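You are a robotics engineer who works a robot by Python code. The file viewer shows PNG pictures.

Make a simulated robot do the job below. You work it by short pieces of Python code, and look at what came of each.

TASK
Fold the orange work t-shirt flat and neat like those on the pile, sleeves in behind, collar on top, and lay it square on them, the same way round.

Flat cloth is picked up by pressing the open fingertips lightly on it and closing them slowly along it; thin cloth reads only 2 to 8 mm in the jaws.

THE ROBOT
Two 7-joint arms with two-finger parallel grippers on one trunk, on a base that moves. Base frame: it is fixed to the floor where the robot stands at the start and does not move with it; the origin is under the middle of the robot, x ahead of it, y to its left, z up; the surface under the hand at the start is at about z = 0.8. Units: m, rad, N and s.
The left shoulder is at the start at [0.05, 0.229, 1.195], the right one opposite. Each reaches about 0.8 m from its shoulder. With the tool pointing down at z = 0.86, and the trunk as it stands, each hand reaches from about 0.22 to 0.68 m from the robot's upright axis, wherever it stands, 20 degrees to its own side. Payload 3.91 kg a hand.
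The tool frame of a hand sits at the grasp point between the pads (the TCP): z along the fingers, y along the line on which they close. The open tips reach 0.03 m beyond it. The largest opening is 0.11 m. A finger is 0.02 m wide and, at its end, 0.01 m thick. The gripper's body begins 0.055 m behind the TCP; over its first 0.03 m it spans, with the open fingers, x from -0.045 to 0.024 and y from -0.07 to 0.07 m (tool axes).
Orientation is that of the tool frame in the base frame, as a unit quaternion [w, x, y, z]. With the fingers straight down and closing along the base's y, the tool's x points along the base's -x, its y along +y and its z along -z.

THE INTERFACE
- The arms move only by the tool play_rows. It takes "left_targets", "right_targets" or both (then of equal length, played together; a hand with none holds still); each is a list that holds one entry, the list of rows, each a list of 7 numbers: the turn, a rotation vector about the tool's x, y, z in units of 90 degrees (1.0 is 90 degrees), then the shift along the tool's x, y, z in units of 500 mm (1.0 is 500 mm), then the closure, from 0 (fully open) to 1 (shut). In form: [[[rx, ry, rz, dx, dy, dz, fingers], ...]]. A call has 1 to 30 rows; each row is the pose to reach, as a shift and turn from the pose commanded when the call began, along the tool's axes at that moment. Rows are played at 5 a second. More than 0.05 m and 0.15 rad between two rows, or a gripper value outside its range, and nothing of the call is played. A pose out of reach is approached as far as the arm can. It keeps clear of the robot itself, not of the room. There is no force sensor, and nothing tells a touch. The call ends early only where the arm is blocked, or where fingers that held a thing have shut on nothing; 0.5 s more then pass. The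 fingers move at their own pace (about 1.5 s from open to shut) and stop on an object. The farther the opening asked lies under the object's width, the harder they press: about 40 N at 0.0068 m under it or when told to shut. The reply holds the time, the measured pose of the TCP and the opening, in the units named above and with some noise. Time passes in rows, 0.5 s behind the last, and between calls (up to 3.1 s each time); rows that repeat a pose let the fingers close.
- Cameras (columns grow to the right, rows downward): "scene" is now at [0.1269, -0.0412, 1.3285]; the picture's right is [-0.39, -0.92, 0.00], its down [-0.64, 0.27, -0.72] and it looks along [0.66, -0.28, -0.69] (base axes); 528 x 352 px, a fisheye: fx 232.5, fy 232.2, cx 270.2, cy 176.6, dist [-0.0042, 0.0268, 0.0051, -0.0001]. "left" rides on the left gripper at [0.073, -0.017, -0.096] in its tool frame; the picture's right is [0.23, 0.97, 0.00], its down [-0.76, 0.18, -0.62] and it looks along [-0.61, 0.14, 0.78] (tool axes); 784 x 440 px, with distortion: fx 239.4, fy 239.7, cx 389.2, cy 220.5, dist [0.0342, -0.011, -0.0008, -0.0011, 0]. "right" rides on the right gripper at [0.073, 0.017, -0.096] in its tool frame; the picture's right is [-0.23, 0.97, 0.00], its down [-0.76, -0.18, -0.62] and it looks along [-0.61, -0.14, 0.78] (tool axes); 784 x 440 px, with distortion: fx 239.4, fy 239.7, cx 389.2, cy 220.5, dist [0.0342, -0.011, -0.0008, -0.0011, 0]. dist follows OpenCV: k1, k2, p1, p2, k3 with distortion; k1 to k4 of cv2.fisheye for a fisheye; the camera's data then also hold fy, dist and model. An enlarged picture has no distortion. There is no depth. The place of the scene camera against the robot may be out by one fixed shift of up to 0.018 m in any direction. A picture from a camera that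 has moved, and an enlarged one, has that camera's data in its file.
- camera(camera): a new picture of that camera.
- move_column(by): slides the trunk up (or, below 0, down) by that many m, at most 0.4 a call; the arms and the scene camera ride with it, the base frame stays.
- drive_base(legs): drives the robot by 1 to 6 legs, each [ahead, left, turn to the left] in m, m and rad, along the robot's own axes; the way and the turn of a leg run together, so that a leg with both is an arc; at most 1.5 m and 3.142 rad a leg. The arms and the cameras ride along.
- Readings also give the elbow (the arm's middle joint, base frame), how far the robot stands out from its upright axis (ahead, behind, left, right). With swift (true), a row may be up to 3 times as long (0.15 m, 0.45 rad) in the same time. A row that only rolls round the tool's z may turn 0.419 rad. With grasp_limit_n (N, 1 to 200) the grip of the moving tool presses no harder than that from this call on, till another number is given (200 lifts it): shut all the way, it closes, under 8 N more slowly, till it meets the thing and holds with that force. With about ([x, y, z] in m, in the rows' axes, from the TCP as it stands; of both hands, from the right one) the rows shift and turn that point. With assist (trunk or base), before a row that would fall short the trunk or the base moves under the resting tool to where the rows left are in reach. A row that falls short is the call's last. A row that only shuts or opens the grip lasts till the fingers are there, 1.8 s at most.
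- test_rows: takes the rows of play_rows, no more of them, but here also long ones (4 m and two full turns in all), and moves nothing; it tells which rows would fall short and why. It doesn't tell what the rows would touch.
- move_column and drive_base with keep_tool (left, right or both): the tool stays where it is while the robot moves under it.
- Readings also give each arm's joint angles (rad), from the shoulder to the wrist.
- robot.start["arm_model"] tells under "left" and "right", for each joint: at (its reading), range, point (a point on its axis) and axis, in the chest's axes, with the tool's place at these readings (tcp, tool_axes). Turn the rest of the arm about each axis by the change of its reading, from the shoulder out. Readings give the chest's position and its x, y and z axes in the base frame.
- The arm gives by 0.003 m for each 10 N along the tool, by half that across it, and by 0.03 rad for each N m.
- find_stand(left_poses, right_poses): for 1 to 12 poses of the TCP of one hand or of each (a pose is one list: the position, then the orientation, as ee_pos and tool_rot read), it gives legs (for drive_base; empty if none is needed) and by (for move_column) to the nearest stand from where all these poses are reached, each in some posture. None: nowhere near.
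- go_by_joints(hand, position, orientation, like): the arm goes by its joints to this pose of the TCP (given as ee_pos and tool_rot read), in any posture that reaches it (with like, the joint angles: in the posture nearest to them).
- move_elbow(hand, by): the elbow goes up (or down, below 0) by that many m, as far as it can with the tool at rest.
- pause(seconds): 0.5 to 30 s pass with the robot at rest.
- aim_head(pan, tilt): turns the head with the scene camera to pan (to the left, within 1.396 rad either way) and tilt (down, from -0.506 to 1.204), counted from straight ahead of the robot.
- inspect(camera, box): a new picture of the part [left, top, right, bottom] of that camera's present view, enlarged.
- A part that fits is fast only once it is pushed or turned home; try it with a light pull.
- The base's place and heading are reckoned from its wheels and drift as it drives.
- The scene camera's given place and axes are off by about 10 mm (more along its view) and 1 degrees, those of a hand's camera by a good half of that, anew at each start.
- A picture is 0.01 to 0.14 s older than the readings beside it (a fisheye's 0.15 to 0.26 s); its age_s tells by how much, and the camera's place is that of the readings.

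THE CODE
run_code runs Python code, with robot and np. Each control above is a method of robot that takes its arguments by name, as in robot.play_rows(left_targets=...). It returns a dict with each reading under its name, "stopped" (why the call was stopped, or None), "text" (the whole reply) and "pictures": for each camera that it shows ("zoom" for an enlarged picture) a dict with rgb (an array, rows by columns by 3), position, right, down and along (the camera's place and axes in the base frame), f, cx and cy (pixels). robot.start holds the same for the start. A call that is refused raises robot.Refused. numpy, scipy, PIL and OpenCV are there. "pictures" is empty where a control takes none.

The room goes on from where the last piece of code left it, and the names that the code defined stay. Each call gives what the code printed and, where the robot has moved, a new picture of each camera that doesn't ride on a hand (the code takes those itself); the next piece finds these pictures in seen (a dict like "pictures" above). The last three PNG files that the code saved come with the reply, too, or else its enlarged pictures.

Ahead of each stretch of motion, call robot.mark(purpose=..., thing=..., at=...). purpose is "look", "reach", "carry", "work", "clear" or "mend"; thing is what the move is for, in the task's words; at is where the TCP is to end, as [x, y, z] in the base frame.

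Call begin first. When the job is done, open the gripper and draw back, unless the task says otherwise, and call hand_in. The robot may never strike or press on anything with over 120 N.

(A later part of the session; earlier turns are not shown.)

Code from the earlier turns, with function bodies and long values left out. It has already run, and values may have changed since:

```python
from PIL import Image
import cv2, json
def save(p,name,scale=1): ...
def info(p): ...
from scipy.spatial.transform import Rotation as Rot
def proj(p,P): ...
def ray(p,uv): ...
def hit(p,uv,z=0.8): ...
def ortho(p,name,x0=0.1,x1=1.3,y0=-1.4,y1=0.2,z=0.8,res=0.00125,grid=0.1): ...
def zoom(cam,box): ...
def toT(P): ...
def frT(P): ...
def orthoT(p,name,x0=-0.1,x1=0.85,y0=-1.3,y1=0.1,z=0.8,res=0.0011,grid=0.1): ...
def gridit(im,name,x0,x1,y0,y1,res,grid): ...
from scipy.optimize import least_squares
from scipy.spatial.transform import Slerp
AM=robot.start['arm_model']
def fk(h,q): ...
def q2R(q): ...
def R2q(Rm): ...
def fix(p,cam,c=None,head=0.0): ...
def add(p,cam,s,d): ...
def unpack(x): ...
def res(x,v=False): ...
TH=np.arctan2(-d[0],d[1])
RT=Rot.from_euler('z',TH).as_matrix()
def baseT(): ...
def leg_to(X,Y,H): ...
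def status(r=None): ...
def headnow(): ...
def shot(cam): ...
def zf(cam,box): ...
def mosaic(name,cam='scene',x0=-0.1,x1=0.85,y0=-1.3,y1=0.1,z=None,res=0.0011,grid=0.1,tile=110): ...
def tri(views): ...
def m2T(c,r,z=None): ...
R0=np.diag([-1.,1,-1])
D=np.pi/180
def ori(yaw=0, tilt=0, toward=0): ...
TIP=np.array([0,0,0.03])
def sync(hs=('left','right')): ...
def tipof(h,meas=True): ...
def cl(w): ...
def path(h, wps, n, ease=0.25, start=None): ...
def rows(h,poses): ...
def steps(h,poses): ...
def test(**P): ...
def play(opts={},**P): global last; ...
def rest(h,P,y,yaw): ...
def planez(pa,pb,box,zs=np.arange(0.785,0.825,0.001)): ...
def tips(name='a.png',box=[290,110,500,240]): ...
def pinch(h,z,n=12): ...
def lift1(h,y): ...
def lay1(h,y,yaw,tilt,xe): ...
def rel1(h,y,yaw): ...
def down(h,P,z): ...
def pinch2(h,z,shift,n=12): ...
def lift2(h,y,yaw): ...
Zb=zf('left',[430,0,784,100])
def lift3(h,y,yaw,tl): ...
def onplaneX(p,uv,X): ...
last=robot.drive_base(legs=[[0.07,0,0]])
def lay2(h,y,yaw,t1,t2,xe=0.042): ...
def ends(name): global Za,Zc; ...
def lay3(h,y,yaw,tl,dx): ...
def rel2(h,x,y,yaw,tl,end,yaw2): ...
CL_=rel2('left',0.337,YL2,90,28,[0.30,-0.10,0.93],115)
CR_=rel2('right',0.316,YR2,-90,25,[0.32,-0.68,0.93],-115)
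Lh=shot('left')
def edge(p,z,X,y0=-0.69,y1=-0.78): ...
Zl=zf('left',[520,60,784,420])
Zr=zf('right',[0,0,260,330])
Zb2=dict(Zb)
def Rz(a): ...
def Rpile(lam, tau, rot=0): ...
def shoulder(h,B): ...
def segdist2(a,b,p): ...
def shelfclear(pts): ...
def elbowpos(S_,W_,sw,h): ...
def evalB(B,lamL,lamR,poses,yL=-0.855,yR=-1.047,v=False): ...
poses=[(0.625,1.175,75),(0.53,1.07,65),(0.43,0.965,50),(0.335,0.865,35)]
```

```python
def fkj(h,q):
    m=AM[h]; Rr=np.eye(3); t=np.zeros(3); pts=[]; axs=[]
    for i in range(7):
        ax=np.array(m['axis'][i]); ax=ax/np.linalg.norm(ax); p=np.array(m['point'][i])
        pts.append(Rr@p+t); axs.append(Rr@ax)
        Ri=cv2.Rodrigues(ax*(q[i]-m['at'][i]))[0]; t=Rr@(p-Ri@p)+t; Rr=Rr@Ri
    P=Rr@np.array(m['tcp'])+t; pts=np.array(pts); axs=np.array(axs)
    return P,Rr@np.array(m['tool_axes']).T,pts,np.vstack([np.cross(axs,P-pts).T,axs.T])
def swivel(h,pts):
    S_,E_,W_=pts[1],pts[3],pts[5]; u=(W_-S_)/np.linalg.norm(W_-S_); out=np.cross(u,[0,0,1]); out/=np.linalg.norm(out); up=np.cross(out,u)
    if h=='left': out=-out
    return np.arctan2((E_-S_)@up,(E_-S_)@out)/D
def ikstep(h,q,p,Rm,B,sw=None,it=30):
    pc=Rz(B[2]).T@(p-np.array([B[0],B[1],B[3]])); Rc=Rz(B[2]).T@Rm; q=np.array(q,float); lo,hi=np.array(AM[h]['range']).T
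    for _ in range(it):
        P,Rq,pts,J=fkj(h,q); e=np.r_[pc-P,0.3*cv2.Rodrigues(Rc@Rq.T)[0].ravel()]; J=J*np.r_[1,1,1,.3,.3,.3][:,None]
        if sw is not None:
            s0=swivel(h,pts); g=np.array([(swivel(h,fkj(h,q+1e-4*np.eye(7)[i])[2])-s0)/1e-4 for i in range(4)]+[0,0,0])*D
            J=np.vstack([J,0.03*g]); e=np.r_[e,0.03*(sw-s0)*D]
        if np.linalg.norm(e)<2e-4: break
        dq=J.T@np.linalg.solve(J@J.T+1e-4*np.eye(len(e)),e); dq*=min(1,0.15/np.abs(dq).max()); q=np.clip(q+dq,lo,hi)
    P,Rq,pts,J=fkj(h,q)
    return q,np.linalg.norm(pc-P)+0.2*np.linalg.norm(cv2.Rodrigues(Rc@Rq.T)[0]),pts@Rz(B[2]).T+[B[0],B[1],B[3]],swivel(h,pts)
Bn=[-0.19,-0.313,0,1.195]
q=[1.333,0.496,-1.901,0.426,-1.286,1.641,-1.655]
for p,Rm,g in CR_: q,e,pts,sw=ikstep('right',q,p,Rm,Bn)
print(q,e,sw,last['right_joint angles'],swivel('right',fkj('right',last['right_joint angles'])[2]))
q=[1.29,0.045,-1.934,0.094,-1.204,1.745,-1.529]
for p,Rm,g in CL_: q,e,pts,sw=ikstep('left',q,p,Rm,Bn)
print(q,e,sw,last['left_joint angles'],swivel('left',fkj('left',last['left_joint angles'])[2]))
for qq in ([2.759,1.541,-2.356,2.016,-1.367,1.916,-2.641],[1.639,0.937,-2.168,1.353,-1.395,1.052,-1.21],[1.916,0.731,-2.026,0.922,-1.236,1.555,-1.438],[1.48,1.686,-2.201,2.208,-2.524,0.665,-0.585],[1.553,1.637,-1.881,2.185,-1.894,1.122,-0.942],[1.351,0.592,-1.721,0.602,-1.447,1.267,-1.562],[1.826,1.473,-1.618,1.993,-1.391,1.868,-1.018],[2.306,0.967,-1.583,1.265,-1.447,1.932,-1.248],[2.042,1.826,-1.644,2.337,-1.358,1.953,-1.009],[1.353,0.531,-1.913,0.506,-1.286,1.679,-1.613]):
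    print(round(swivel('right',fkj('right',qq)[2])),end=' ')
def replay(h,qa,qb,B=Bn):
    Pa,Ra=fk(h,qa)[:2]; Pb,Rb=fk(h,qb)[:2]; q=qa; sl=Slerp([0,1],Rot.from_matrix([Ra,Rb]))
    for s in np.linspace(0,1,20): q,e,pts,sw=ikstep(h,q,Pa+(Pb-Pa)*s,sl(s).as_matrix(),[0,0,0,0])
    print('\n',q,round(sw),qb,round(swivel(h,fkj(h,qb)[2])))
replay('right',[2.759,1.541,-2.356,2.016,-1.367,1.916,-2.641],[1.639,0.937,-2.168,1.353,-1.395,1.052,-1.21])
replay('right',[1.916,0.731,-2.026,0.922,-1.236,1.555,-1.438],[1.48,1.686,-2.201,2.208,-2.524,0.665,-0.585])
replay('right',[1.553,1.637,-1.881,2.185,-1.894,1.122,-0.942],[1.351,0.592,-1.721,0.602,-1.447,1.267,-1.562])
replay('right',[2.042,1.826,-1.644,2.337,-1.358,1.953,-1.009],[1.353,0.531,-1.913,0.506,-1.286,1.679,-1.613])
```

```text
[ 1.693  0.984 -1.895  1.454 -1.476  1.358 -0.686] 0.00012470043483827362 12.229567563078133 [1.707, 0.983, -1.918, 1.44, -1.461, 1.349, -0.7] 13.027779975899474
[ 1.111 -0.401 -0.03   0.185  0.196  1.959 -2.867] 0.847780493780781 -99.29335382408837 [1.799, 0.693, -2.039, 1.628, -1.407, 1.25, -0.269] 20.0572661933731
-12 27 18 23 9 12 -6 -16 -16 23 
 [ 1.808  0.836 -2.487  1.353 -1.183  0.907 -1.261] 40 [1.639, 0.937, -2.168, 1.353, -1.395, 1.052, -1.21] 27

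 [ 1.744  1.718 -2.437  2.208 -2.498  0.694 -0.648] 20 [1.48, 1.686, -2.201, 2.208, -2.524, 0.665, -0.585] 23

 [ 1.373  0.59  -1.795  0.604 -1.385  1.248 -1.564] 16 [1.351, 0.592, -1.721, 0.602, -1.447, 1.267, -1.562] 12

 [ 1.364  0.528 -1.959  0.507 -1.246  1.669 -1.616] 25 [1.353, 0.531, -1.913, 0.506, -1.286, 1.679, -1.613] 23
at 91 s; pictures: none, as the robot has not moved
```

```python
OFF={'left':0.112,'right':-0.08}
def handpose(h,F,phi,lam,tau):
    Rm=Rpile(lam,tau,phi); tip=np.array(F,float)+Rz(phi)@[0,OFF[h],0]; return tip-Rm@TIP,Rm
def simseq(seq,LAM,verbose=True,q0=None,start=None):
    # seq: (name, base, F, phi, tau, swivel of right or None); poses are interpolated in the body's frame
    out={}
    for h in ('left','right'):
        q=np.array(last[h+'_joint angles'] if q0 is None else q0[h]); pa,Ra=fk(h,q)[:2]; out[h]=[]
        for nm,B,F,phi,tau,swR in seq:
            p,Rm=handpose(h,F,phi,LAM[h],tau); pb=Rz(B[2]).T@(p-np.array([B[0],B[1],B[3]])); Rb=Rz(B[2]).T@Rm
            sl=Slerp([0,1],Rot.from_matrix([Ra,Rb])); worst=0; sw0=swivel(h,fkj(h,q)[2]); qm=9; lo,hi=np.array(AM[h]['range']).T
            for s in np.linspace(0,1,13)[1:]:
                q,e,pts,sw=ikstep(h,q,pa+(pb-pa)*s,sl(s).as_matrix(),[0,0,0,0],sw=(sw0+(swR-sw0)*s if (h=='right' and swR is not None) else None)); worst=max(worst,e); qm=min(qm,np.minimum(q-lo,hi-q).min())
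            pts=pts@Rz(B[2]).T+[B[0],B[1],B[3]]; pa,Ra=pb,Rb; out[h].append((pb,Rb))
            if verbose: print(h[0],nm.ljust(7),np.round(q,2),'err %.3f lim %.2f sw %d'%(worst,qm,sw),'E',pts[3],'W',pts[5],('clear %.3f'%shelfclear([pts[1],pts[3],pts[5],p])) if h=='right' else 'Wbody '+str(Rz(B[2]).T@(pts[5]-[B[0],B[1],0])))
    return out
Fg=np.array([0.218,-0.398,0.803]); BP=[-0.115,-0.555,-16,1.26]
def inbody(B,a,l,z): p=np.array([B[0],B[1],0])+Rz(B[2])@[a,l,0]; p[2]=z; return p
def tail(sw=-95): return [('land',BP,[0.625,-0.967,1.175],1.3,72,None),('l2',BP,[0.53,-0.967,1.07],1.3,62,None),('l3',BP,[0.43,-0.967,0.965],1.3,48,None),('end',BP,[0.335,-0.967,0.865],1.3,32,None)]
LAM={'left':38,'right':35}
for Bg in ([-0.30,-0.33,0,1.195],[-0.24,-0.56,30,1.195]):
    print(Bg)
    seq=[('pre',Bg,Fg+[0,0,0.08],88.3,0,None),('grasp',Bg,Fg,88.3,0,None),('lift',Bg,Fg+[0.03,0,0.40],88.3,0,None),
     ('turn',BP,inbody(BP,0.52,-0.08,1.21),1.3,35,None),('elbow',BP,inbody(BP,0.52,-0.08,1.21),1.3,35,-95)]+tail()
    o=simseq(seq,LAM)
```

```text
[-0.3, -0.33, 0, 1.195]
l pre     [ 1.5  -0.02 -1.98  1.89 -2.39  1.49  2.07] err 0.000 lim 0.38 sw 11 E [ 0.058 -0.125  1.166] W [-0.029 -0.391  1.056] Wbody [ 0.271 -0.061  1.056]
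l grasp   [ 1.35 -0.06 -2.12  1.74 -2.54  1.4   2.12] err 0.000 lim 0.33 sw 11 E [ 0.049 -0.138  1.119] W [-0.029 -0.391  0.976] Wbody [ 0.271 -0.061  0.976]
l lift    [ 2.02  0.08 -1.4   1.74 -1.76  1.74  1.6 ] err 0.000 lim 0.27 sw 12 E [ 0.029 -0.095  1.332] W [ 0.001 -0.391  1.376] Wbody [ 0.301 -0.061  1.376]
l turn    [ 1.85  0.72 -1.55  2.13 -1.96  1.05  0.1 ] err 0.000 lim 0.31 sw 4 E [ 0.276 -0.231  1.328] W [ 0.258 -0.53   1.352] Wbody [0.351 0.127 1.352]
l elbow   [ 1.85  0.72 -1.55  2.13 -1.96  1.05  0.1 ] err 0.000 lim 0.39 sw 4 E [ 0.276 -0.231  1.328] W [ 0.258 -0.53   1.352] Wbody [0.351 0.127 1.352]
l land    [ 1.57 -0.1  -1.74  0.62 -2.57  0.36 -0.19] err 0.000 lim 0.28 sw 8 E [ 0.276 -0.483  1.256] W [ 0.454 -0.723  1.229] Wbody [ 0.594 -0.005  1.229]
l l2      [ 1.4   0.04 -1.68  1.1  -2.85  0.66  0.11] err 0.000 lim 0.02 sw 0 E [ 0.288 -0.439  1.207] W [ 0.371 -0.723  1.152] Wbody [ 0.514 -0.028  1.152]
l l3      [ 1.25  0.05 -1.73  1.29 -2.86  0.78  0.29] err 0.001 lim 0.00 sw -3 E [ 0.278 -0.433  1.159] W [ 0.296 -0.723  1.081] Wbody [ 0.441 -0.048  1.081]
l end     [ 1.06  0.02 -1.75  1.31 -2.83  0.77  0.38] err 0.000 lim 0.00 sw -10 E [ 0.251 -0.436  1.106] W [ 0.237 -0.722  1.012] Wbody [ 0.385 -0.063  1.012]
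r pre     [ 1.48  0.36 -1.87  1.51 -2.29  1.09  1.47] err 0.000 lim 0.58 sw 11 E [ 0.045 -0.65   1.163] W [ 0.172 -0.397  1.063] clear 0.330
r grasp   [ 1.34  0.3  -1.93  1.36 -2.41  0.97  1.53] err 0.000 lim 0.45 sw 11 E [ 0.042 -0.632  1.118] W [ 0.172 -0.397  0.983] clear 0.348
r lift    [ 1.97  0.3  -1.58  1.26 -1.75  1.46  1.  ] err 0.000 lim 0.51 sw 8 E [ 0.028 -0.632  1.313] W [ 0.202 -0.397  1.383] clear 0.348
r turn    [ 1.92  0.48 -1.67  1.83 -2.06  1.81  2.7 ] err 0.000 lim 0.19 sw 11 E [ 0.093 -0.983  1.355] W [ 0.258 -0.731  1.358] clear 0.000
r elbow   [ 0.85 -0.36 -0.34  2.22 -2.86  2.01  1.24] err 0.453 lim 0.00 sw -88 E [ 0.122 -0.74   1.085] W [ 0.143 -0.726  1.384] clear 0.191
r land    [ 1.5   0.21 -1.48  0.53 -2.86  0.69  2.67] err 0.035 lim 0.00 sw -5 E [ 0.152 -0.917  1.239] W [ 0.453 -0.925  1.231] clear 0.065
r l2      [ 1.41  0.57 -1.65  1.18 -2.86  0.97  2.82] err 0.000 lim 0.00 sw 3 E [ 0.087 -1.006  1.215] W [ 0.37  -0.924  1.155] clear 0.000
r l3      [ 1.31  0.74 -1.74  1.47 -2.83  1.1   2.8 ] err 0.000 lim 0.00 sw 7 E [ 0.04  -1.04   1.194] W [ 0.295 -0.924  1.086] clear 0.000
r end     [ 1.2   0.81 -1.84  1.57 -2.76  1.16  2.74] err 0.000 lim 0.04 sw 12 E [ 0.014 -1.05   1.172] W [ 0.238 -0.923  1.018] clear 0.000
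[-0.24, -0.56, 30, 1.195]
l pre     [ 1.43  0.35 -1.97  2.18 -2.64  1.22  1.58] err 0.000 lim 0.22 sw 5 E [-0.102 -0.113  1.146] W [-0.029 -0.391  1.056] Wbody [0.267 0.041 1.056]
l grasp   [ 1.27  0.32 -2.07  2.01 -2.84  1.13  1.62] err 0.000 lim 0.02 sw 4 E [-0.106 -0.126  1.096] W [-0.029 -0.391  0.976] Wbody [0.267 0.041 0.976]
l lift    [ 2.03  0.37 -1.39  1.99 -1.64  1.42  1.16] err 0.000 lim 0.10 sw 10 E [-0.129 -0.124  1.329] W [ 0.001 -0.391  1.376] Wbody [0.293 0.026 1.376]
l turn    [ 1.86  0.72 -1.56  2.13 -1.95  1.04  0.1 ] err 0.000 lim 0.38 sw 4 E [ 0.275 -0.231  1.33 ] W [ 0.258 -0.53   1.352] Wbody [0.351 0.127 1.352]
l elbow   [ 1.86  0.72 -1.56  2.13 -1.95  1.04  0.1 ] err 0.000 lim 0.39 sw 4 E [ 0.275 -0.231  1.33 ] W [ 0.258 -0.53   1.352] Wbody [0.351 0.127 1.352]
l land    [ 1.57 -0.1  -1.75  0.62 -2.56  0.36 -0.18] err 0.000 lim 0.28 sw 9 E [ 0.276 -0.483  1.256] W [ 0.454 -0.723  1.229] Wbody [ 0.594 -0.005  1.229]
l l2      [ 1.41  0.04 -1.69  1.1  -2.84  0.66  0.12] err 0.000 lim 0.02 sw 1 E [ 0.289 -0.44   1.208] W [ 0.371 -0.723  1.152] Wbody [ 0.514 -0.028  1.152]
l l3      [ 1.25  0.05 -1.73  1.29 -2.86  0.78  0.29] err 0.001 lim 0.00 sw -3 E [ 0.278 -0.433  1.159] W [ 0.296 -0.723  1.081] Wbody [ 0.441 -0.048  1.081]
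l end     [ 1.06  0.02 -1.75  1.31 -2.83  0.77  0.38] err 0.000 lim 0.00 sw -10 E [ 0.251 -0.436  1.106] W [ 0.237 -0.722  1.012] Wbody [ 0.385 -0.063  1.012]
r pre     [ 1.48  0.4  -1.88  1.66 -2.28  1.45  1.98] err 0.000 lim 0.56 sw 10 E [ 0.221 -0.676  1.163] W [ 0.172 -0.397  1.063] clear 0.247
r grasp   [ 1.34  0.34 -1.95  1.51 -2.39  1.33  2.03] err 0.000 lim 0.47 sw 11 E [ 0.211 -0.662  1.12 ] W [ 0.172 -0.397  0.983] clear 0.247
r lift    [ 1.99  0.4  -1.57  1.47 -1.82  1.79  1.53] err 0.000 lim 0.22 sw 7 E [ 0.201 -0.69   1.315] W [ 0.202 -0.397  1.383] clear 0.247
r turn    [ 1.86  0.48 -1.6   1.83 -2.1   1.86  2.68] err 0.000 lim 0.15 sw 8 E [ 0.097 -0.985  1.342] W [ 0.258 -0.731  1.358] clear 0.000
r elbow   [ 0.85 -0.36 -0.34  2.23 -2.86  2.01  1.24] err 0.453 lim 0.00 sw -88 E [ 0.122 -0.74   1.084] W [ 0.142 -0.726  1.384] clear 0.191
r land    [ 1.5   0.21 -1.48  0.53 -2.86  0.69  2.67] err 0.035 lim 0.00 sw -5 E [ 0.152 -0.917  1.239] W [ 0.453 -0.925  1.231] clear 0.065
r l2      [ 1.41  0.57 -1.65  1.18 -2.86  0.97  2.82] err 0.000 lim 0.00 sw 3 E [ 0.087 -1.006  1.215] W [ 0.37  -0.924  1.155] clear 0.000
r l3      [ 1.31  0.74 -1.74  1.47 -2.83  1.1   2.8 ] err 0.000 lim 0.00 sw 7 E [ 0.04  -1.04   1.194] W [ 0.295 -0.924  1.086] clear 0.000
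r end     [ 1.2   0.81 -1.84  1.57 -2.76  1.16  2.74] err 0.000 lim 0.04 sw 12 E [ 0.014 -1.05   1.172] W [ 0.238 -0.923  1.018] clear 0.000
at 91 s; pictures: none, as the robot has not moved
```

```python
def allik(h,p,Rm,B,sw):
    # analytic: elbow from the swivel, then the wrist in both postures
    res=[]; lo,hi=np.array(AM[h]['range']).T
    pc=Rz(B[2]).T@(p-np.array([B[0],B[1],B[3]])); Rc=Rz(B[2]).T@Rm; Wc=pc-0.19*Rc[:,2]
    S_=np.array([0.05,0.229 if h=='left' else -0.229,0]); Ec=elbowpos(S_,Wc,sw,h)
    best=None
    for q0 in ([1.5,0.5,-1.6,1.5],[0.8,0.1,0,1.5],[2.2,0.3,-2.5,1.2]):
        f=lambda x:(lambda pts:np.r_[pts[3]-Ec,3*(pts[5]-Wc)])(fkj(h,np.r_[x,0,0,0])[2])
        s=least_squares(f,q0,bounds=(lo[:4],hi[:4]),xtol=1e-5,ftol=1e-6)
        if best is None or s.cost<best.cost: best=s
        if best.cost<1e-6: break
    q=np.r_[best.x,0,0,0]; P,R0_,pts,J=fkj(h,q); A=J[3:,4:7]
    Bm=np.array([np.cross(A[:,1],A[:,0]),A[:,1],A[:,0]]).T
    e=Rot.from_matrix(Bm.T@Rc@R0_.T@Bm).as_euler('ZYZ'); s7=np.sign(A[:,2]@A[:,0]); wrap=lambda a:(a+np.pi)%(2*np.pi)-np.pi
    for a,b,c in (e,(e[0]+np.pi,-e[1],e[2]+np.pi)):
        qq=np.r_[best.x,wrap(a),b,wrap(s7*c)]; res.append((qq,np.sqrt(2*best.cost),np.minimum(qq-lo,hi-qq).min()))
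    return res,pts@Rz(B[2]).T+[B[0],B[1],B[3]]
Bg=[-0.30,-0.33,0,1.195]
seq=[('grasp',Bg,Fg,88.3,0,None),('lift',Bg,Fg+[0.03,0,0.40],88.3,0,None),('turn',BP,inbody(BP,0.55,-0.12,1.21),1.3,45,None)]+tail()
for nm,B,F,phi,tau,_ in seq:
    p,Rm=handpose('right',F,phi,35,tau); print(nm)
    for sw in (-110,-90,-70,-45,45,70,90):
        r,pts=allik('right',p,Rm,B,sw)
        print('  sw',sw,'res %.3f'%r[0][1],np.round(r[0][0],2),'m %.2f'%r[0][2],'| flip',np.round(r[1][0][4:],2),'m %.2f'%r[1][2],'clear %.3f'%shelfclear([pts[1],pts[3],pts[5],p]))
```

```text
grasp
  sw -110 res 0.000 [ 0.39 -0.37 -0.07  1.36  2.71  1.19  0.18] m 0.03 | flip [-0.43 -1.19 -2.96] m 0.03 clear 0.421
  sw -90 res 0.000 [ 0.44 -0.16 -0.33  1.36  2.91  1.26  0.4 ] m -0.04 | flip [-0.23 -1.26 -2.74] m 0.24 clear 0.421
  sw -70 res 0.000 [ 0.53  0.03 -0.6   1.36  3.11  1.29  0.63] m -0.25 | flip [-0.03 -1.29 -2.51] m 0.43 clear 0.421
  sw -45 res 0.000 [ 0.73  0.22 -0.97  1.36 -2.92  1.26  0.92] m -0.06 | flip [ 0.22 -1.26 -2.22] m 0.62 clear 0.369
  sw 45 res 0.000 [ 1.63  0.09 -2.45  1.36 -2.18  0.69  1.86] m 0.11 | flip [ 0.96 -0.69 -1.28] m 0.11 clear 0.407
  sw 70 res 0.050 [ 1.69  0.01 -2.57  1.36 -2.13  0.62  1.94] m 0.00 | flip [ 1.01 -0.62 -1.2 ] m 0.00 clear 0.421
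  sw 90 res 0.108 [ 1.69 -0.01 -2.57  1.35 -2.11  0.62  1.94] m 0.00 | flip [ 1.03 -0.62 -1.2 ] m 0.00 clear 0.421
lift
  sw -110 res 0.038 [ 1.31 -0.4   0.    1.26  2.79  1.98  0.14] m 0.00 | flip [-0.35 -1.98 -3.  ] m 0.00 clear 0.421
  sw -90 res 0.000 [ 1.31 -0.33 -0.09  1.26  2.91  2.    0.21] m -0.05 | flip [-0.23 -2.   -2.93] m 0.01 clear 0.421
  sw -70 res 0.000 [ 1.35 -0.14 -0.36  1.26 -3.    2.01  0.44] m -0.13 | flip [ 0.14 -2.01 -2.7 ] m -0.00 clear 0.421
  sw -45 res 0.000 [ 1.48  0.08 -0.72  1.26 -2.55  1.91  0.71] m 0.09 | flip [ 0.6  -1.91 -2.44] m 0.09 clear 0.409
  sw 45 res 0.000 [ 2.33  0.18 -2.2   1.26 -1.22  1.08  0.97] m 0.37 | flip [ 1.92 -1.08 -2.17] m 0.37 clear 0.381
  sw 70 res 0.001 [ 2.51  0.   -2.57  1.26 -0.78  0.86  0.8 ] m 0.00 | flip [ 2.36 -0.86 -2.34] m 0.00 clear 0.421
  sw 90 res 0.057 [ 2.51 -0.01 -2.57  1.26 -0.77  0.86  0.8 ] m 0.00 | flip [ 2.37 -0.86 -2.34] m 0.00 clear 0.421
turn
  sw -110 res 0.030 [ 0.8  -0.4  -0.08  1.89  2.33  1.76  1.21] m 0.00 | flip [-0.81 -1.76 -1.93] m 0.00 clear 0.191
  sw -90 res 0.000 [ 0.82 -0.23 -0.21  1.89  2.49  1.88  1.35] m 0.13 | flip [-0.65 -1.88 -1.79] m 0.13 clear 0.191
  sw -70 res 0.000 [ 0.91  0.04 -0.41  1.89  2.79  2.02  1.62] m -0.01 | flip [-0.35 -2.02 -1.52] m -0.01 clear 0.117
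  sw -45 res 0.000 [ 1.09  0.33 -0.71  1.89 -3.06  2.07  2.02] m -0.19 | flip [ 0.09 -2.07 -1.13] m -0.06 clear 0.031
  sw 45 res 0.000 [ 2.39  0.4  -2.33  1.89 -1.92  1.25  2.98] m 0.02 | flip [ 1.22 -1.25 -0.16] m 0.24 clear 0.029
  sw 70 res 0.028 [ 2.56  0.2  -2.57  1.89 -1.77  1.    3.06] m -0.06 | flip [ 1.37 -1.   -0.08] m 0.00 clear 0.091
  sw 90 res 0.104 [ 2.57  0.17 -2.57  1.88 -1.74  0.99  3.06] m -0.06 | flip [ 1.4  -0.99 -0.08] m 0.00 clear 0.101
land
  sw -110 res 0.000 [ 1.27 -0.14  0.32  0.53  2.22  0.54  1.96] m 0.26 | flip [-0.92 -0.54 -1.18] m 0.26 clear 0.147
  sw -90 res 0.000 [ 1.26 -0.05 -0.02  0.53  2.46  0.61  2.08] m 0.35 | flip [-0.68 -0.61 -1.07] m 0.35 clear 0.126
  sw -70 res 0.000 [ 1.28  0.04 -0.35  0.53  2.69  0.66  2.21] m 0.17 | flip [-0.45 -0.66 -0.93] m 0.44 clear 0.105
  sw -45 res 0.000 [ 1.34  0.14 -0.78  0.53  2.97  0.7   2.38] m -0.11 | flip [-0.17 -0.7  -0.76] m 0.50 clear 0.083
  sw 45 res 0.000 [ 1.71  0.13 -2.37  0.53 -2.28  0.56  3.  ] m 0.00 | flip [ 0.86 -0.56 -0.14] m 0.20 clear 0.083
  sw 70 res 0.014 [ 1.74  0.09 -2.57  0.53 -2.13  0.52  3.06] m -0.05 | flip [ 1.01 -0.52 -0.08] m 0.00 clear 0.093
  sw 90 res 0.034 [ 1.73  0.08 -2.57  0.5  -2.11  0.51  3.03] m -0.03 | flip [ 1.03 -0.51 -0.11] m 0.00 clear 0.096
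l2
  sw -110 res 0.000 [ 0.81 -0.2   0.28  1.18  2.55  0.78  1.51] m 0.20 | flip [-0.6  -0.78 -1.63] m 0.20 clear 0.152
  sw -90 res 0.000 [ 0.79 -0.01 -0.01  1.18  2.68  0.88  1.74] m 0.19 | flip [-0.46 -0.88 -1.4 ] m 0.39 clear 0.115
  sw -70 res 0.000 [ 0.82  0.18 -0.31  1.18  2.83  0.95  1.97] m 0.04 | flip [-0.32 -0.95 -1.17] m 0.58 clear 0.074
  sw -45 res 0.000 [ 0.94  0.39 -0.71  1.18  3.03  1.01  2.26] m -0.16 | flip [-0.12 -1.01 -0.88] m 0.79 clear 0.023
  sw 45 res 0.000 [ 1.8   0.38 -2.44  1.18 -2.57  0.8  -2.99] m 0.02 | flip [ 0.58 -0.8   0.16] m 0.12 clear 0.011
  sw 70 res 0.046 [ 1.85  0.32 -2.57  1.18 -2.51  0.75 -2.91] m 0.00 | flip [ 0.63 -0.75  0.24] m 0.00 clear 0.027
  sw 90 res 0.096 [ 1.84  0.31 -2.57  1.16 -2.5   0.75 -2.91] m 0.00 | flip [ 0.65 -0.75  0.23] m 0.00 clear 0.031
l3
  sw -110 res 0.000 [ 0.51 -0.21  0.29  1.47  2.61  0.93  1.3 ] m 0.19 | flip [-0.53 -0.93 -1.84] m 0.19 clear 0.130
  sw -90 res 0.000 [0.48 0.01 0.02 1.47 2.73 1.04 1.56] m 0.13 | flip [-0.41 -1.04 -1.59] m 0.41 clear 0.102
  sw -70 res 0.000 [ 0.5   0.24 -0.24  1.47  2.87  1.12  1.81] m -0.00 | flip [-0.28 -1.12 -1.33] m 0.64 clear 0.070
  sw -45 res 0.000 [ 0.63  0.5  -0.62  1.47  3.06  1.17  2.13] m -0.19 | flip [-0.09 -1.17 -1.01] m 0.83 clear 0.009
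  sw 45 res 0.000 [ 1.76  0.51 -2.5   1.47 -2.6   0.91 -3.01] m -0.00 | flip [ 0.54 -0.91  0.14] m 0.06 clear 0.000
  sw 70 res 0.068 [ 1.79  0.46 -2.57  1.46 -2.57  0.89 -2.96] m 0.00 | flip [ 0.58 -0.89  0.18] m 0.00 clear 0.000
  sw 90 res 0.129 [ 1.78  0.44 -2.57  1.44 -2.55  0.89 -2.96] m 0.00 | flip [ 0.59 -0.89  0.18] m 0.00 clear 0.000
end
  sw -110 res 0.000 [ 0.3  -0.22  0.32  1.56  2.59  1.01  1.17] m 0.18 | flip [-0.55 -1.01 -1.97] m 0.18 clear 0.105
  sw -90 res 0.000 [0.25 0.02 0.07 1.56 2.71 1.13 1.42] m 0.15 | flip [-0.43 -1.13 -1.72] m 0.42 clear 0.089
  sw -70 res 0.000 [ 0.26  0.26 -0.19  1.56  2.86  1.22  1.68] m 0.00 | flip [-0.28 -1.22 -1.46] m 0.66 clear 0.069
  sw -45 res 0.000 [ 0.38  0.54 -0.55  1.56  3.06  1.27  2.  ] m -0.20 | flip [-0.08 -1.27 -1.14] m 0.73 clear 0.014
  sw 45 res 0.000 [ 1.62  0.58 -2.52  1.56 -2.56  0.97 -3.13] m -0.13 | flip [ 0.59 -0.97  0.01] m 0.04 clear 0.000
  sw 70 res 0.075 [ 1.64  0.54 -2.57  1.55 -2.52  0.95 -3.1 ] m -0.10 | flip [ 0.62 -0.95  0.04] m 0.00 clear 0.000
  sw 90 res 0.139 [ 1.63  0.51 -2.57  1.53 -2.51  0.95 -3.1 ] m -0.10 | flip [ 0.63 -0.95  0.04] m 0.00 clear 0.000
at 91 s; pictures: none, as the robot has not moved
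```

```python
for nm,B,F,phi,tau,_ in seq:
    p,Rm=handpose('left',F,phi,38,tau); print(nm)
    for sw in (-60,-30,0,20,40):
        r,pts=allik('left',p,Rm,B,sw)
        print('  sw',sw,'res %.3f'%r[0][1],np.round(r[0][0],2),'m %.2f'%r[0][2],'| flip',np.round(r[1][0][4:],2),'m %.2f'%r[1][2])
```

```text
grasp
  sw -60 res 0.000 [ 0.45  0.04 -1.25  1.74  2.96  1.61  1.21] m -0.10 | flip [-0.18 -1.61 -1.94] m 0.40
  sw -30 res 0.000 [ 0.84  0.1  -1.62  1.74 -2.97  1.61  1.61] m -0.10 | flip [ 0.17 -1.61 -1.53] m 0.40
  sw 0 res 0.000 [ 1.22  0.01 -1.99  1.74 -2.64  1.47  1.99] m 0.22 | flip [ 0.5  -1.47 -1.15] m 0.41
  sw 20 res 0.000 [ 1.45 -0.13 -2.21  1.74 -2.46  1.32  2.22] m 0.27 | flip [ 0.68 -1.32 -0.92] m 0.27
  sw 40 res 0.000 [ 1.65 -0.3  -2.4   1.74 -2.31  1.14  2.43] m 0.10 | flip [ 0.83 -1.14 -0.72] m 0.10
lift
  sw -60 res 0.009 [ 1.24 -0.4  -0.66  1.74 -3.    2.41  0.84] m -0.41 | flip [ 0.14 -2.41 -2.3 ] m -0.41
  sw -30 res 0.000 [ 1.51 -0.15 -0.91  1.74 -2.37  2.25  1.3 ] m -0.24 | flip [ 0.77 -2.25 -1.84] m -0.24
  sw 0 res 0.000 [ 1.86  0.04 -1.24  1.74 -1.91  1.9   1.55] m 0.10 | flip [ 1.23 -1.9  -1.59] m 0.10
  sw 20 res 0.000 [ 2.11  0.1  -1.49  1.74 -1.68  1.64  1.61] m 0.37 | flip [ 1.46 -1.64 -1.53] m 0.37
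  sw 40 res 0.000 [ 2.38  0.08 -1.75  1.74 -1.46  1.37  1.61] m 0.49 | flip [ 1.68 -1.37 -1.53] m 0.49
turn
  sw -60 res 0.000 [ 0.92  0.08 -0.6   2.05 -2.7   1.73 -0.6 ] m 0.16 | flip [ 0.44 -1.73  2.54] m 0.27
  sw -30 res 0.000 [ 1.24  0.4  -0.96  2.05 -2.42  1.48 -0.22] m 0.44 | flip [ 0.72 -1.48  2.92] m 0.08
  sw 0 res 0.000 [ 1.7   0.56 -1.47  2.05 -2.24  1.15  0.1 ] m 0.46 | flip [ 0.9  -1.15 -3.04] m -0.04
  sw 20 res 0.000 [ 2.05  0.53 -1.83  2.05 -2.17  0.91  0.31] m 0.46 | flip [ 0.97 -0.91 -2.83] m 0.17
  sw 40 res 0.000 [ 2.35  0.41 -2.16  2.05 -2.17  0.66  0.55] m 0.40 | flip [ 0.97 -0.66 -2.59] m 0.40
land
  sw -60 res 0.000 [ 1.24 -0.23 -0.63  0.62 -2.98  0.5  -1.  ] m -0.11 | flip [ 0.16 -0.5   2.14] m 0.17
  sw -30 res 0.000 [ 1.37 -0.13 -1.11  0.62 -2.78  0.46 -0.66] m 0.08 | flip [ 0.36 -0.46  2.48] m 0.27
  sw 0 res 0.000 [ 1.52 -0.1  -1.59  0.62 -2.61  0.39 -0.3 ] m 0.25 | flip [ 0.53 -0.39  2.84] m 0.16
  sw 20 res 0.000 [ 1.62 -0.12 -1.91  0.62 -2.52  0.33 -0.04] m 0.28 | flip [ 0.62 -0.33  3.1 ] m -0.10
  sw 40 res 0.000 [ 1.72 -0.17 -2.23  0.62 -2.48  0.26  0.26] m 0.23 | flip [ 0.67 -0.26 -2.88] m 0.12
l2
  sw -60 res 0.000 [ 0.91 -0.14 -0.77  1.1  -3.11  0.75 -0.73] m -0.25 | flip [ 0.03 -0.75  2.41] m 0.26
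  sw -30 res 0.000 [ 1.13  0.01 -1.21  1.1  -2.97  0.72 -0.32] m -0.11 | flip [ 0.17 -0.72  2.82] m 0.18
  sw 0 res 0.000 [ 1.4   0.04 -1.67  1.1  -2.85  0.66  0.1 ] m 0.01 | flip [ 0.29 -0.66 -3.04] m -0.04
  sw 20 res 0.000 [ 1.57 -0.   -1.97  1.1  -2.79  0.6   0.4 ] m 0.07 | flip [ 0.35 -0.6  -2.74] m 0.26
  sw 40 res 0.000 [ 1.72 -0.09 -2.27  1.1  -2.77  0.53  0.72] m 0.09 | flip [ 0.37 -0.53 -2.42] m 0.30
l3
  sw -60 res 0.000 [ 0.7  -0.09 -0.92  1.29 -3.12  0.88 -0.51] m -0.25 | flip [ 0.03 -0.88  2.63] m 0.31
  sw -30 res 0.000 [ 0.98  0.04 -1.34  1.29 -2.97  0.85 -0.09] m -0.11 | flip [ 0.17 -0.85  3.05] m -0.05
  sw 0 res 0.000 [ 1.28  0.05 -1.78  1.29 -2.85  0.77  0.34] m 0.01 | flip [ 0.29 -0.77 -2.81] m 0.20
  sw 20 res 0.000 [ 1.48 -0.02 -2.06  1.29 -2.8   0.71  0.64] m 0.06 | flip [ 0.34 -0.71 -2.5 ] m 0.38
  sw 40 res 0.000 [ 1.65 -0.14 -2.33  1.29 -2.78  0.63  0.96] m 0.09 | flip [ 0.36 -0.63 -2.18] m 0.24
end
  sw -60 res 0.000 [ 0.56 -0.07 -1.05  1.31 -3.03  0.88 -0.32] m -0.17 | flip [ 0.11 -0.88  2.82] m 0.18
  sw -30 res 0.000 [ 0.86  0.03 -1.47  1.31 -2.9   0.82  0.1 ] m -0.04 | flip [ 0.24 -0.82 -3.04] m -0.04
  sw 0 res 0.000 [ 1.17 -0.01 -1.9   1.31 -2.8   0.73  0.54] m 0.06 | flip [ 0.34 -0.73 -2.6 ] m 0.39
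  sw 20 res 0.000 [ 1.36 -0.1  -2.17  1.31 -2.77  0.65  0.86] m 0.09 | flip [ 0.37 -0.65 -2.28] m 0.30
  sw 40 res 0.000 [ 1.51 -0.24 -2.42  1.31 -2.78  0.58  1.21] m 0.08 | flip [ 0.36 -0.58 -1.93] m 0.14
at 91 s; pictures: none, as the robot has not moved
```

```python
def Rp(h,lam,tau,rot): return Rz(rot)@ori(0,tau,0)@np.linalg.inv(R0)@ori(-90 if h=='left' else 90,lam,-90)
OFF={'left':0.110,'right':-0.09}
def handpose(h,F,phi,lam,tau):
    Rm=Rp(h,lam,tau,phi); tip=np.array(F,float)+Rz(phi)@[0,OFF[h],0]; return tip-Rm@TIP,Rm
LAM={'left':30,'right':36}
Bg=[-0.29,-0.313,0,1.195]; Bg2=[-0.29,-0.313,0,1.27]; BP=[-0.115,-0.555,-16,1.27]
Q0={}
for h,sw in (('left',-10),('right',-85)):
    p,Rm=handpose(h,Fg+[0,0,0.07],88.3,LAM[h],0); r,pts=allik(h,p,Rm,Bg,sw); Q0[h]=r[1][0]; print(h,r[1])
seq=[('pre',Bg,Fg+[0,0,0.07],88.3,0,None),('grasp',Bg,Fg,88.3,0,None),('trunk',Bg2,Fg+[0,0,0.075],88.3,0,None),('lift',Bg2,Fg+[0.03,0,0.37],80,0,None),
     ('turn',BP,inbody(BP,0.52,-0.12,1.21),1.3,35,None)]+tail()
o=simseq(seq,LAM,q0=Q0)
```

```text
left (array([ 1.234,  0.023, -1.715,  1.801,  0.697, -1.622,  1.788]), np.float64(1.8433864756769997e-05), np.float64(0.38556024307665715))
right (array([ 0.497, -0.102, -0.356,  1.539, -0.157, -1.459, -2.756]), np.float64(6.690629462350336e-05), np.float64(0.24646704339326764))
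l pre     [ 1.23  0.02 -1.71  1.8   0.7  -1.62  1.79] err 0.000 lim 0.39 sw -9 E [ 0.052 -0.097  1.09 ] W [-0.002 -0.391  1.063] Wbody [ 0.288 -0.078  1.063]
l grasp   [ 1.13  0.01 -1.83  1.68  0.58 -1.49  1.81] err 0.000 lim 0.40 sw -10 E [ 0.038 -0.1    1.058] W [-0.002 -0.391  0.994] Wbody [ 0.288 -0.078  0.994]
l trunk   [ 1.13  0.01 -1.83  1.68  0.58 -1.49  1.81] err 0.000 lim 0.41 sw -10 E [ 0.038 -0.1    1.133] W [-0.002 -0.391  1.069] Wbody [ 0.288 -0.078  1.069]
l lift    [ 1.61  0.1  -1.3   1.86  1.14 -1.8   1.47] err 0.000 lim 0.20 sw -8 E [ 0.07  -0.072  1.286] W [ 0.031 -0.36   1.364] Wbody [ 0.321 -0.047  1.364]
l turn    [ 1.7   0.47 -1.38  2.02  1.1  -1.37  0.15] err 0.000 lim 0.23 sw -2 E [ 0.301 -0.307  1.311] W [ 0.238 -0.596  1.366] Wbody [0.35  0.058 1.366]
l land    [ 1.52 -0.2  -1.64  0.53  0.46 -0.52 -0.19] err 0.000 lim 0.20 sw 2 E [ 0.262 -0.509  1.254] W [ 0.439 -0.751  1.234] Wbody [ 0.586 -0.036  1.234]
l l2      [ 1.39 -0.05 -1.66  1.03  0.3  -0.81  0.09] err 0.000 lim 0.23 sw -1 E [ 0.278 -0.465  1.211] W [ 0.357 -0.751  1.16 ] Wbody [ 0.507 -0.058  1.16 ]
l l3      [ 1.22 -0.04 -1.68  1.21  0.32 -0.94  0.22] err 0.000 lim 0.36 sw -7 E [ 0.266 -0.458  1.161] W [ 0.283 -0.75   1.093] Wbody [ 0.437 -0.078  1.093]
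l end     [ 1.04 -0.07 -1.7   1.22  0.38 -0.91  0.29] err 0.000 lim 0.33 sw -14 E [ 0.238 -0.461  1.111] W [ 0.229 -0.749  1.027] Wbody [ 0.384 -0.092  1.027]
r pre     [ 0.5  -0.1  -0.36  1.54 -0.16 -1.46 -2.76] err 0.000 lim 0.25 sw -84 E [-0.077 -0.504  0.934] W [ 0.179 -0.397  1.051] clear 0.438
r grasp   [ 0.43 -0.09 -0.37  1.4  -0.18 -1.26 -2.71] err 0.000 lim 0.25 sw -85 E [-0.095 -0.508  0.923] W [ 0.179 -0.397  0.981] clear 0.438
r trunk   [ 0.43 -0.09 -0.37  1.4  -0.18 -1.26 -2.71] err 0.000 lim 0.29 sw -85 E [-0.095 -0.508  0.998] W [ 0.179 -0.397  1.056] clear 0.438
r lift    [ 1.01 -0.21 -0.25  1.46 -0.2  -1.92 -2.75] err 0.000 lim 0.09 sw -83 E [ 0.027 -0.474  1.127] W [ 0.209 -0.391  1.351] clear 0.438
r turn    [ 0.83 -0.27 -0.18  1.9  -0.76 -2.01 -1.97] err 0.000 lim 0.00 sw -92 E [ 0.119 -0.77   1.085] W [ 0.249 -0.777  1.356] clear 0.191
r land    [ 1.28 -0.05  0.03  0.45 -0.78 -0.56 -1.  ] err 0.000 lim 0.10 sw -92 E [ 0.165 -0.859  1.201] W [ 0.455 -0.932  1.23 ] clear 0.125
r l2      [ 0.79 -0.04  0.06  1.14 -0.52 -0.82 -1.42] err 0.000 lim 0.35 sw -94 E [ 0.098 -0.843  1.066] W [ 0.372 -0.931  1.154] clear 0.119
r l3      [ 0.48  0.    0.06  1.43 -0.44 -0.99 -1.59] err 0.000 lim 0.37 sw -91 E [ 0.023 -0.835  1.004] W [ 0.297 -0.931  1.084] clear 0.100
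r end     [ 0.25  0.04  0.06  1.52 -0.43 -1.09 -1.68] err 0.000 lim 0.41 sw -88 E [-0.041 -0.83   0.975] W [ 0.24  -0.93   1.016] clear 0.082
at 91 s; pictures: none, as the robot has not moved
```

```python
robot.mark(purpose='reach',thing='orange t-shirt, half-way line',at=frT([0.29,-0.40,0.83]).tolist())
last=robot.drive_base(legs=[[-0.10,0,0]]); status()
def gojoints(h,p,Rm,like):
    global last
    last=robot.go_by_joints(hand=h,position=frT(p).tolist(),orientation=R2q(RT@Rm),like=[float(x) for x in like]); print(last['stopped']); sync((h,))
p,Rm=handpose('right',Fg+[0,0,0.085],88.3,LAM['right'],0)
try:
    gojoints('right',p,Rm,Q0['right'])
except robot.Refused as e: print('refused',e)
status()
```

```text
t 92.3 stopped None base [-0.297 -0.313  0.009] chest z 1.1949 out [0.58, 0.3, 0.48, 0.54]
left [0.1978, -0.0995, 0.9602] z [ 0.  0. -1.] x [ 0.43 -0.9  -0.  ] w 0.0546 elbow [-0.002  0.105  1.243] q [1.799, 0.695, -2.039, 1.63, -1.408, 1.248, -0.269]
right [0.2182, -0.6797, 0.96] z [-0.  0. -1.] x [0.42 0.91 0.  ] w 0.0554 elbow [-0.055 -0.786  1.214] q [1.707, 0.983, -1.918, 1.436, -1.459, 1.349, -0.703]
None
t 96.9 stopped None base [-0.298 -0.313  0.009] chest z 1.1944 out [0.61, 0.3, 0.48, 0.3]
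left [0.1976, -0.0997, 0.9598] z [-0.  0. -1.] x [ 0.42 -0.91 -0.  ] w 0.0546 elbow [-0.003  0.104  1.242] q [1.799, 0.695, -2.039, 1.632, -1.408, 1.25, -0.269]
right [0.2895, -0.3996, 0.9122] z [ 0.59 -0.02 -0.81] x [ 0.81 -0.03  0.59] w 0.0554 elbow [-0.07  -0.511  0.939] q [0.539, -0.066, -0.382, 1.55, -0.117, -1.499, -2.726]
at 97 s; pictures: scene
```

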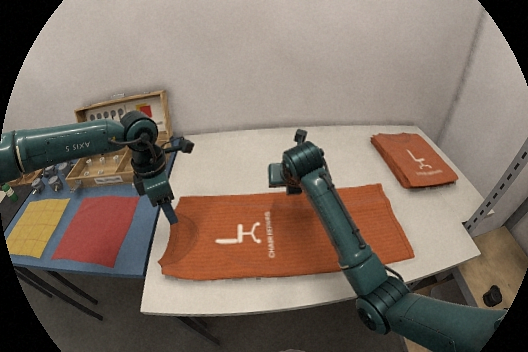

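```python
def baseT():
    p=toT(last['chest position']); a=last['chest axes'][0]; return p[0],p[1],np.arctan2(a[1],a[0])-TH
def headnow(): a=last['chest axes'][0]; return np.arctan2(a[1],a[0])
print(baseT(),last['chest axes'])
mosaic('b.png',x0=-0.05,x1=0.8,y0=-1.25,y1=0.1,res=0.0011,z=0.81)
p,Rm=handpose('left',Fg+[0,0,0.085],88.3,LAM['left'],0)
robot.mark(purpose='reach',thing='orange t-shirt, half-way line',at=frT([0.095,-0.395,0.83]).tolist())
try:
    gojoints('left',p,Rm,Q0['left'])
except robot.Refused as e: print('refused',e)
status()
Lh=shot('left'); Rh=shot('right')
Image.fromarray(np.vstack([Lh['rgb'],Rh['rgb']])).save('a.png')
a=orthoT(Lh,None,x0=0,x1=0.45,y0=-0.8,y1=0,z=0.81,res=0.0008,grid=0.05); b=orthoT(Rh,None,x0=0,x1=0.45,y0=-0.8,y1=0,z=0.81,res=0.0008,grid=0.05)
Image.fromarray(np.vstack([a,b])).save('c.png')
```

```text
(np.float64(-0.29548971559718606), np.float64(-0.31132173442597677), np.float64(0.0060660370209072445)) [[0.9774, -0.2115, 0.0], [0.2115, 0.9774, 0.0], [0.0, 0.0, 1.0]]
refused it found no way there; nothing moved
t 96.9 stopped None base [-0.295 -0.311  0.006] chest z 1.1944 out [0.61, 0.3, 0.48, 0.3]
left [0.1976, -0.0997, 0.9598] z [-0.  0. -1.] x [ 0.42 -0.91 -0.  ] w 0.0546 elbow [-0.003  0.104  1.242] q [1.799, 0.695, -2.039, 1.632, -1.408, 1.25, -0.269]
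right [0.2895, -0.3996, 0.9122] z [ 0.59 -0.02 -0.81] x [ 0.81 -0.03  0.59] w 0.0554 elbow [-0.07  -0.511  0.939] q [0.539, -0.066, -0.382, 1.55, -0.117, -1.499, -2.726]
at 97 s; pictures: scene, b.png, a.png, c.png
```

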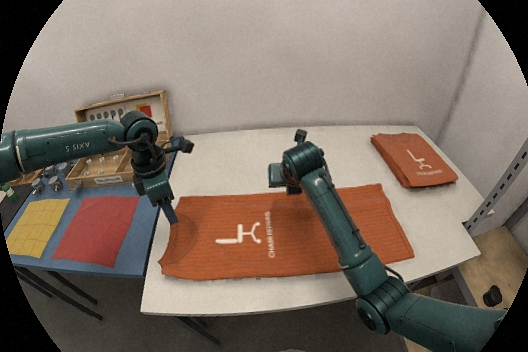

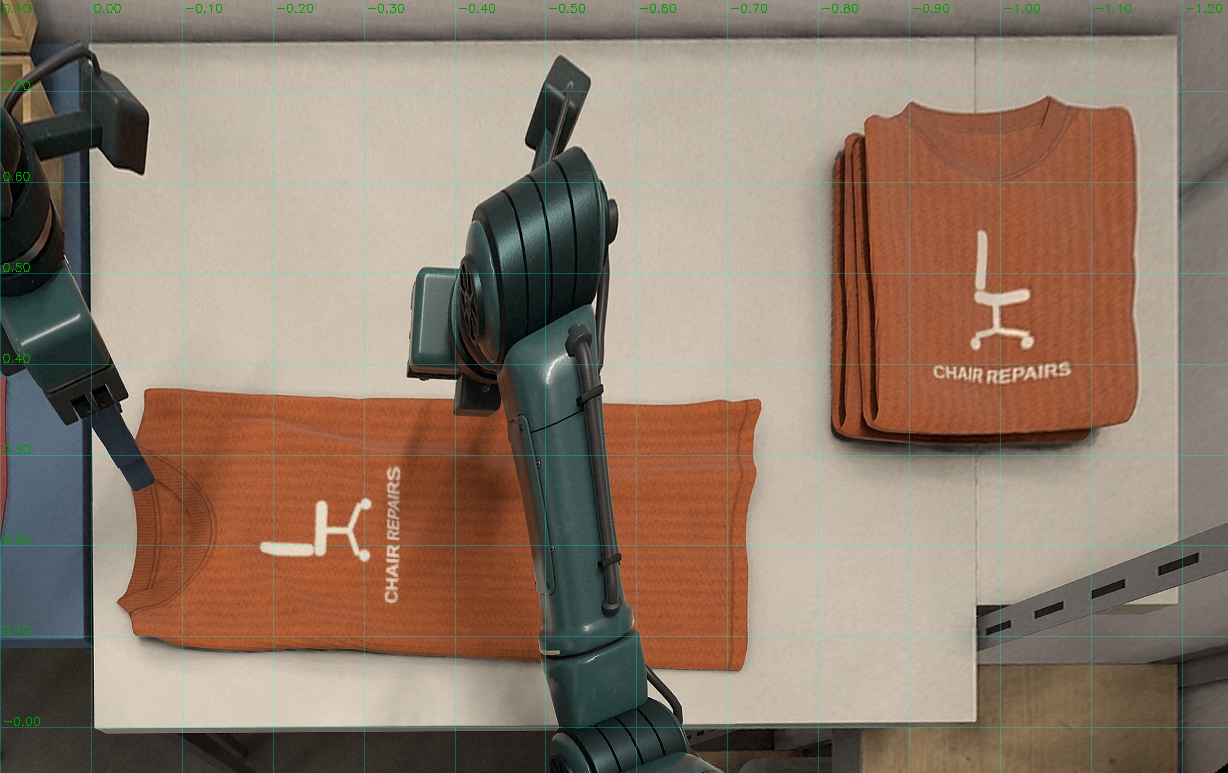

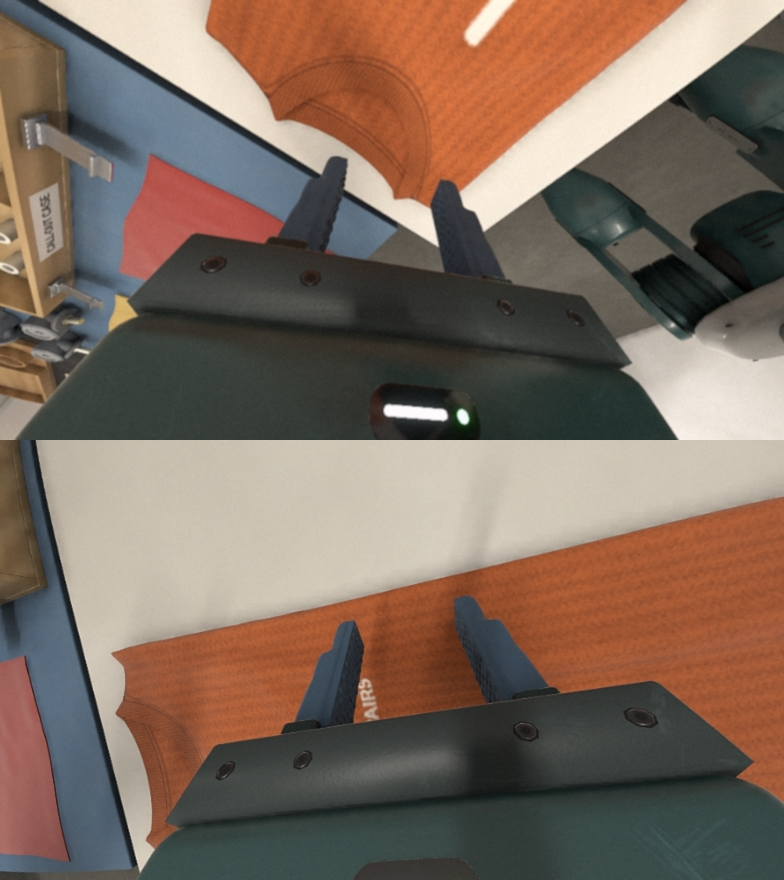

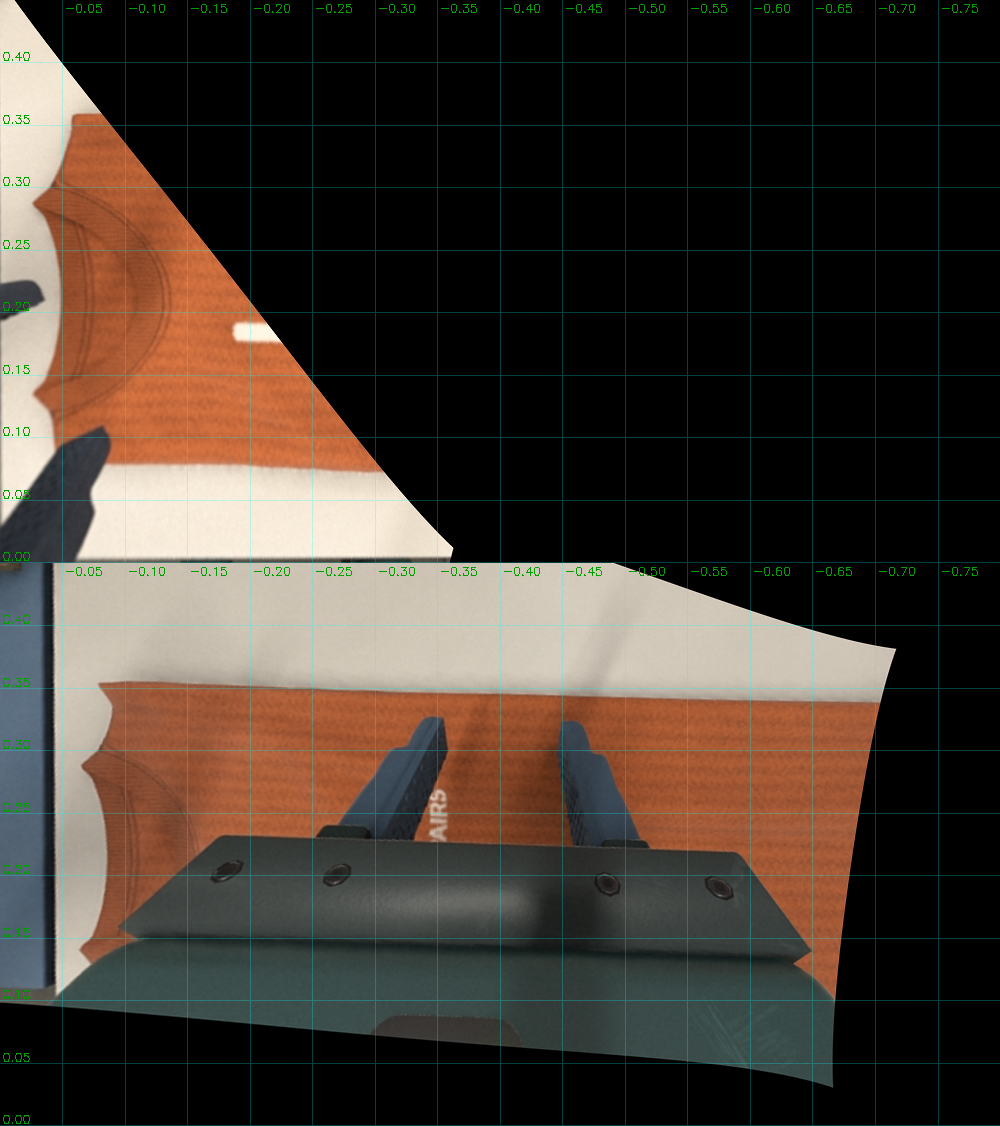

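```python
Zr=zf('right',[0,20,480,440]); save(Zr,'a.png',2)
Zl=zf('left',[100,0,620,300]); save(Zl,'b.png',1.8)
Zs=zf('scene',[50,160,330,320]); save(Zs,'c.png',2.4)
```

```text
at 97 s; pictures: a.png, b.png, c.png
```

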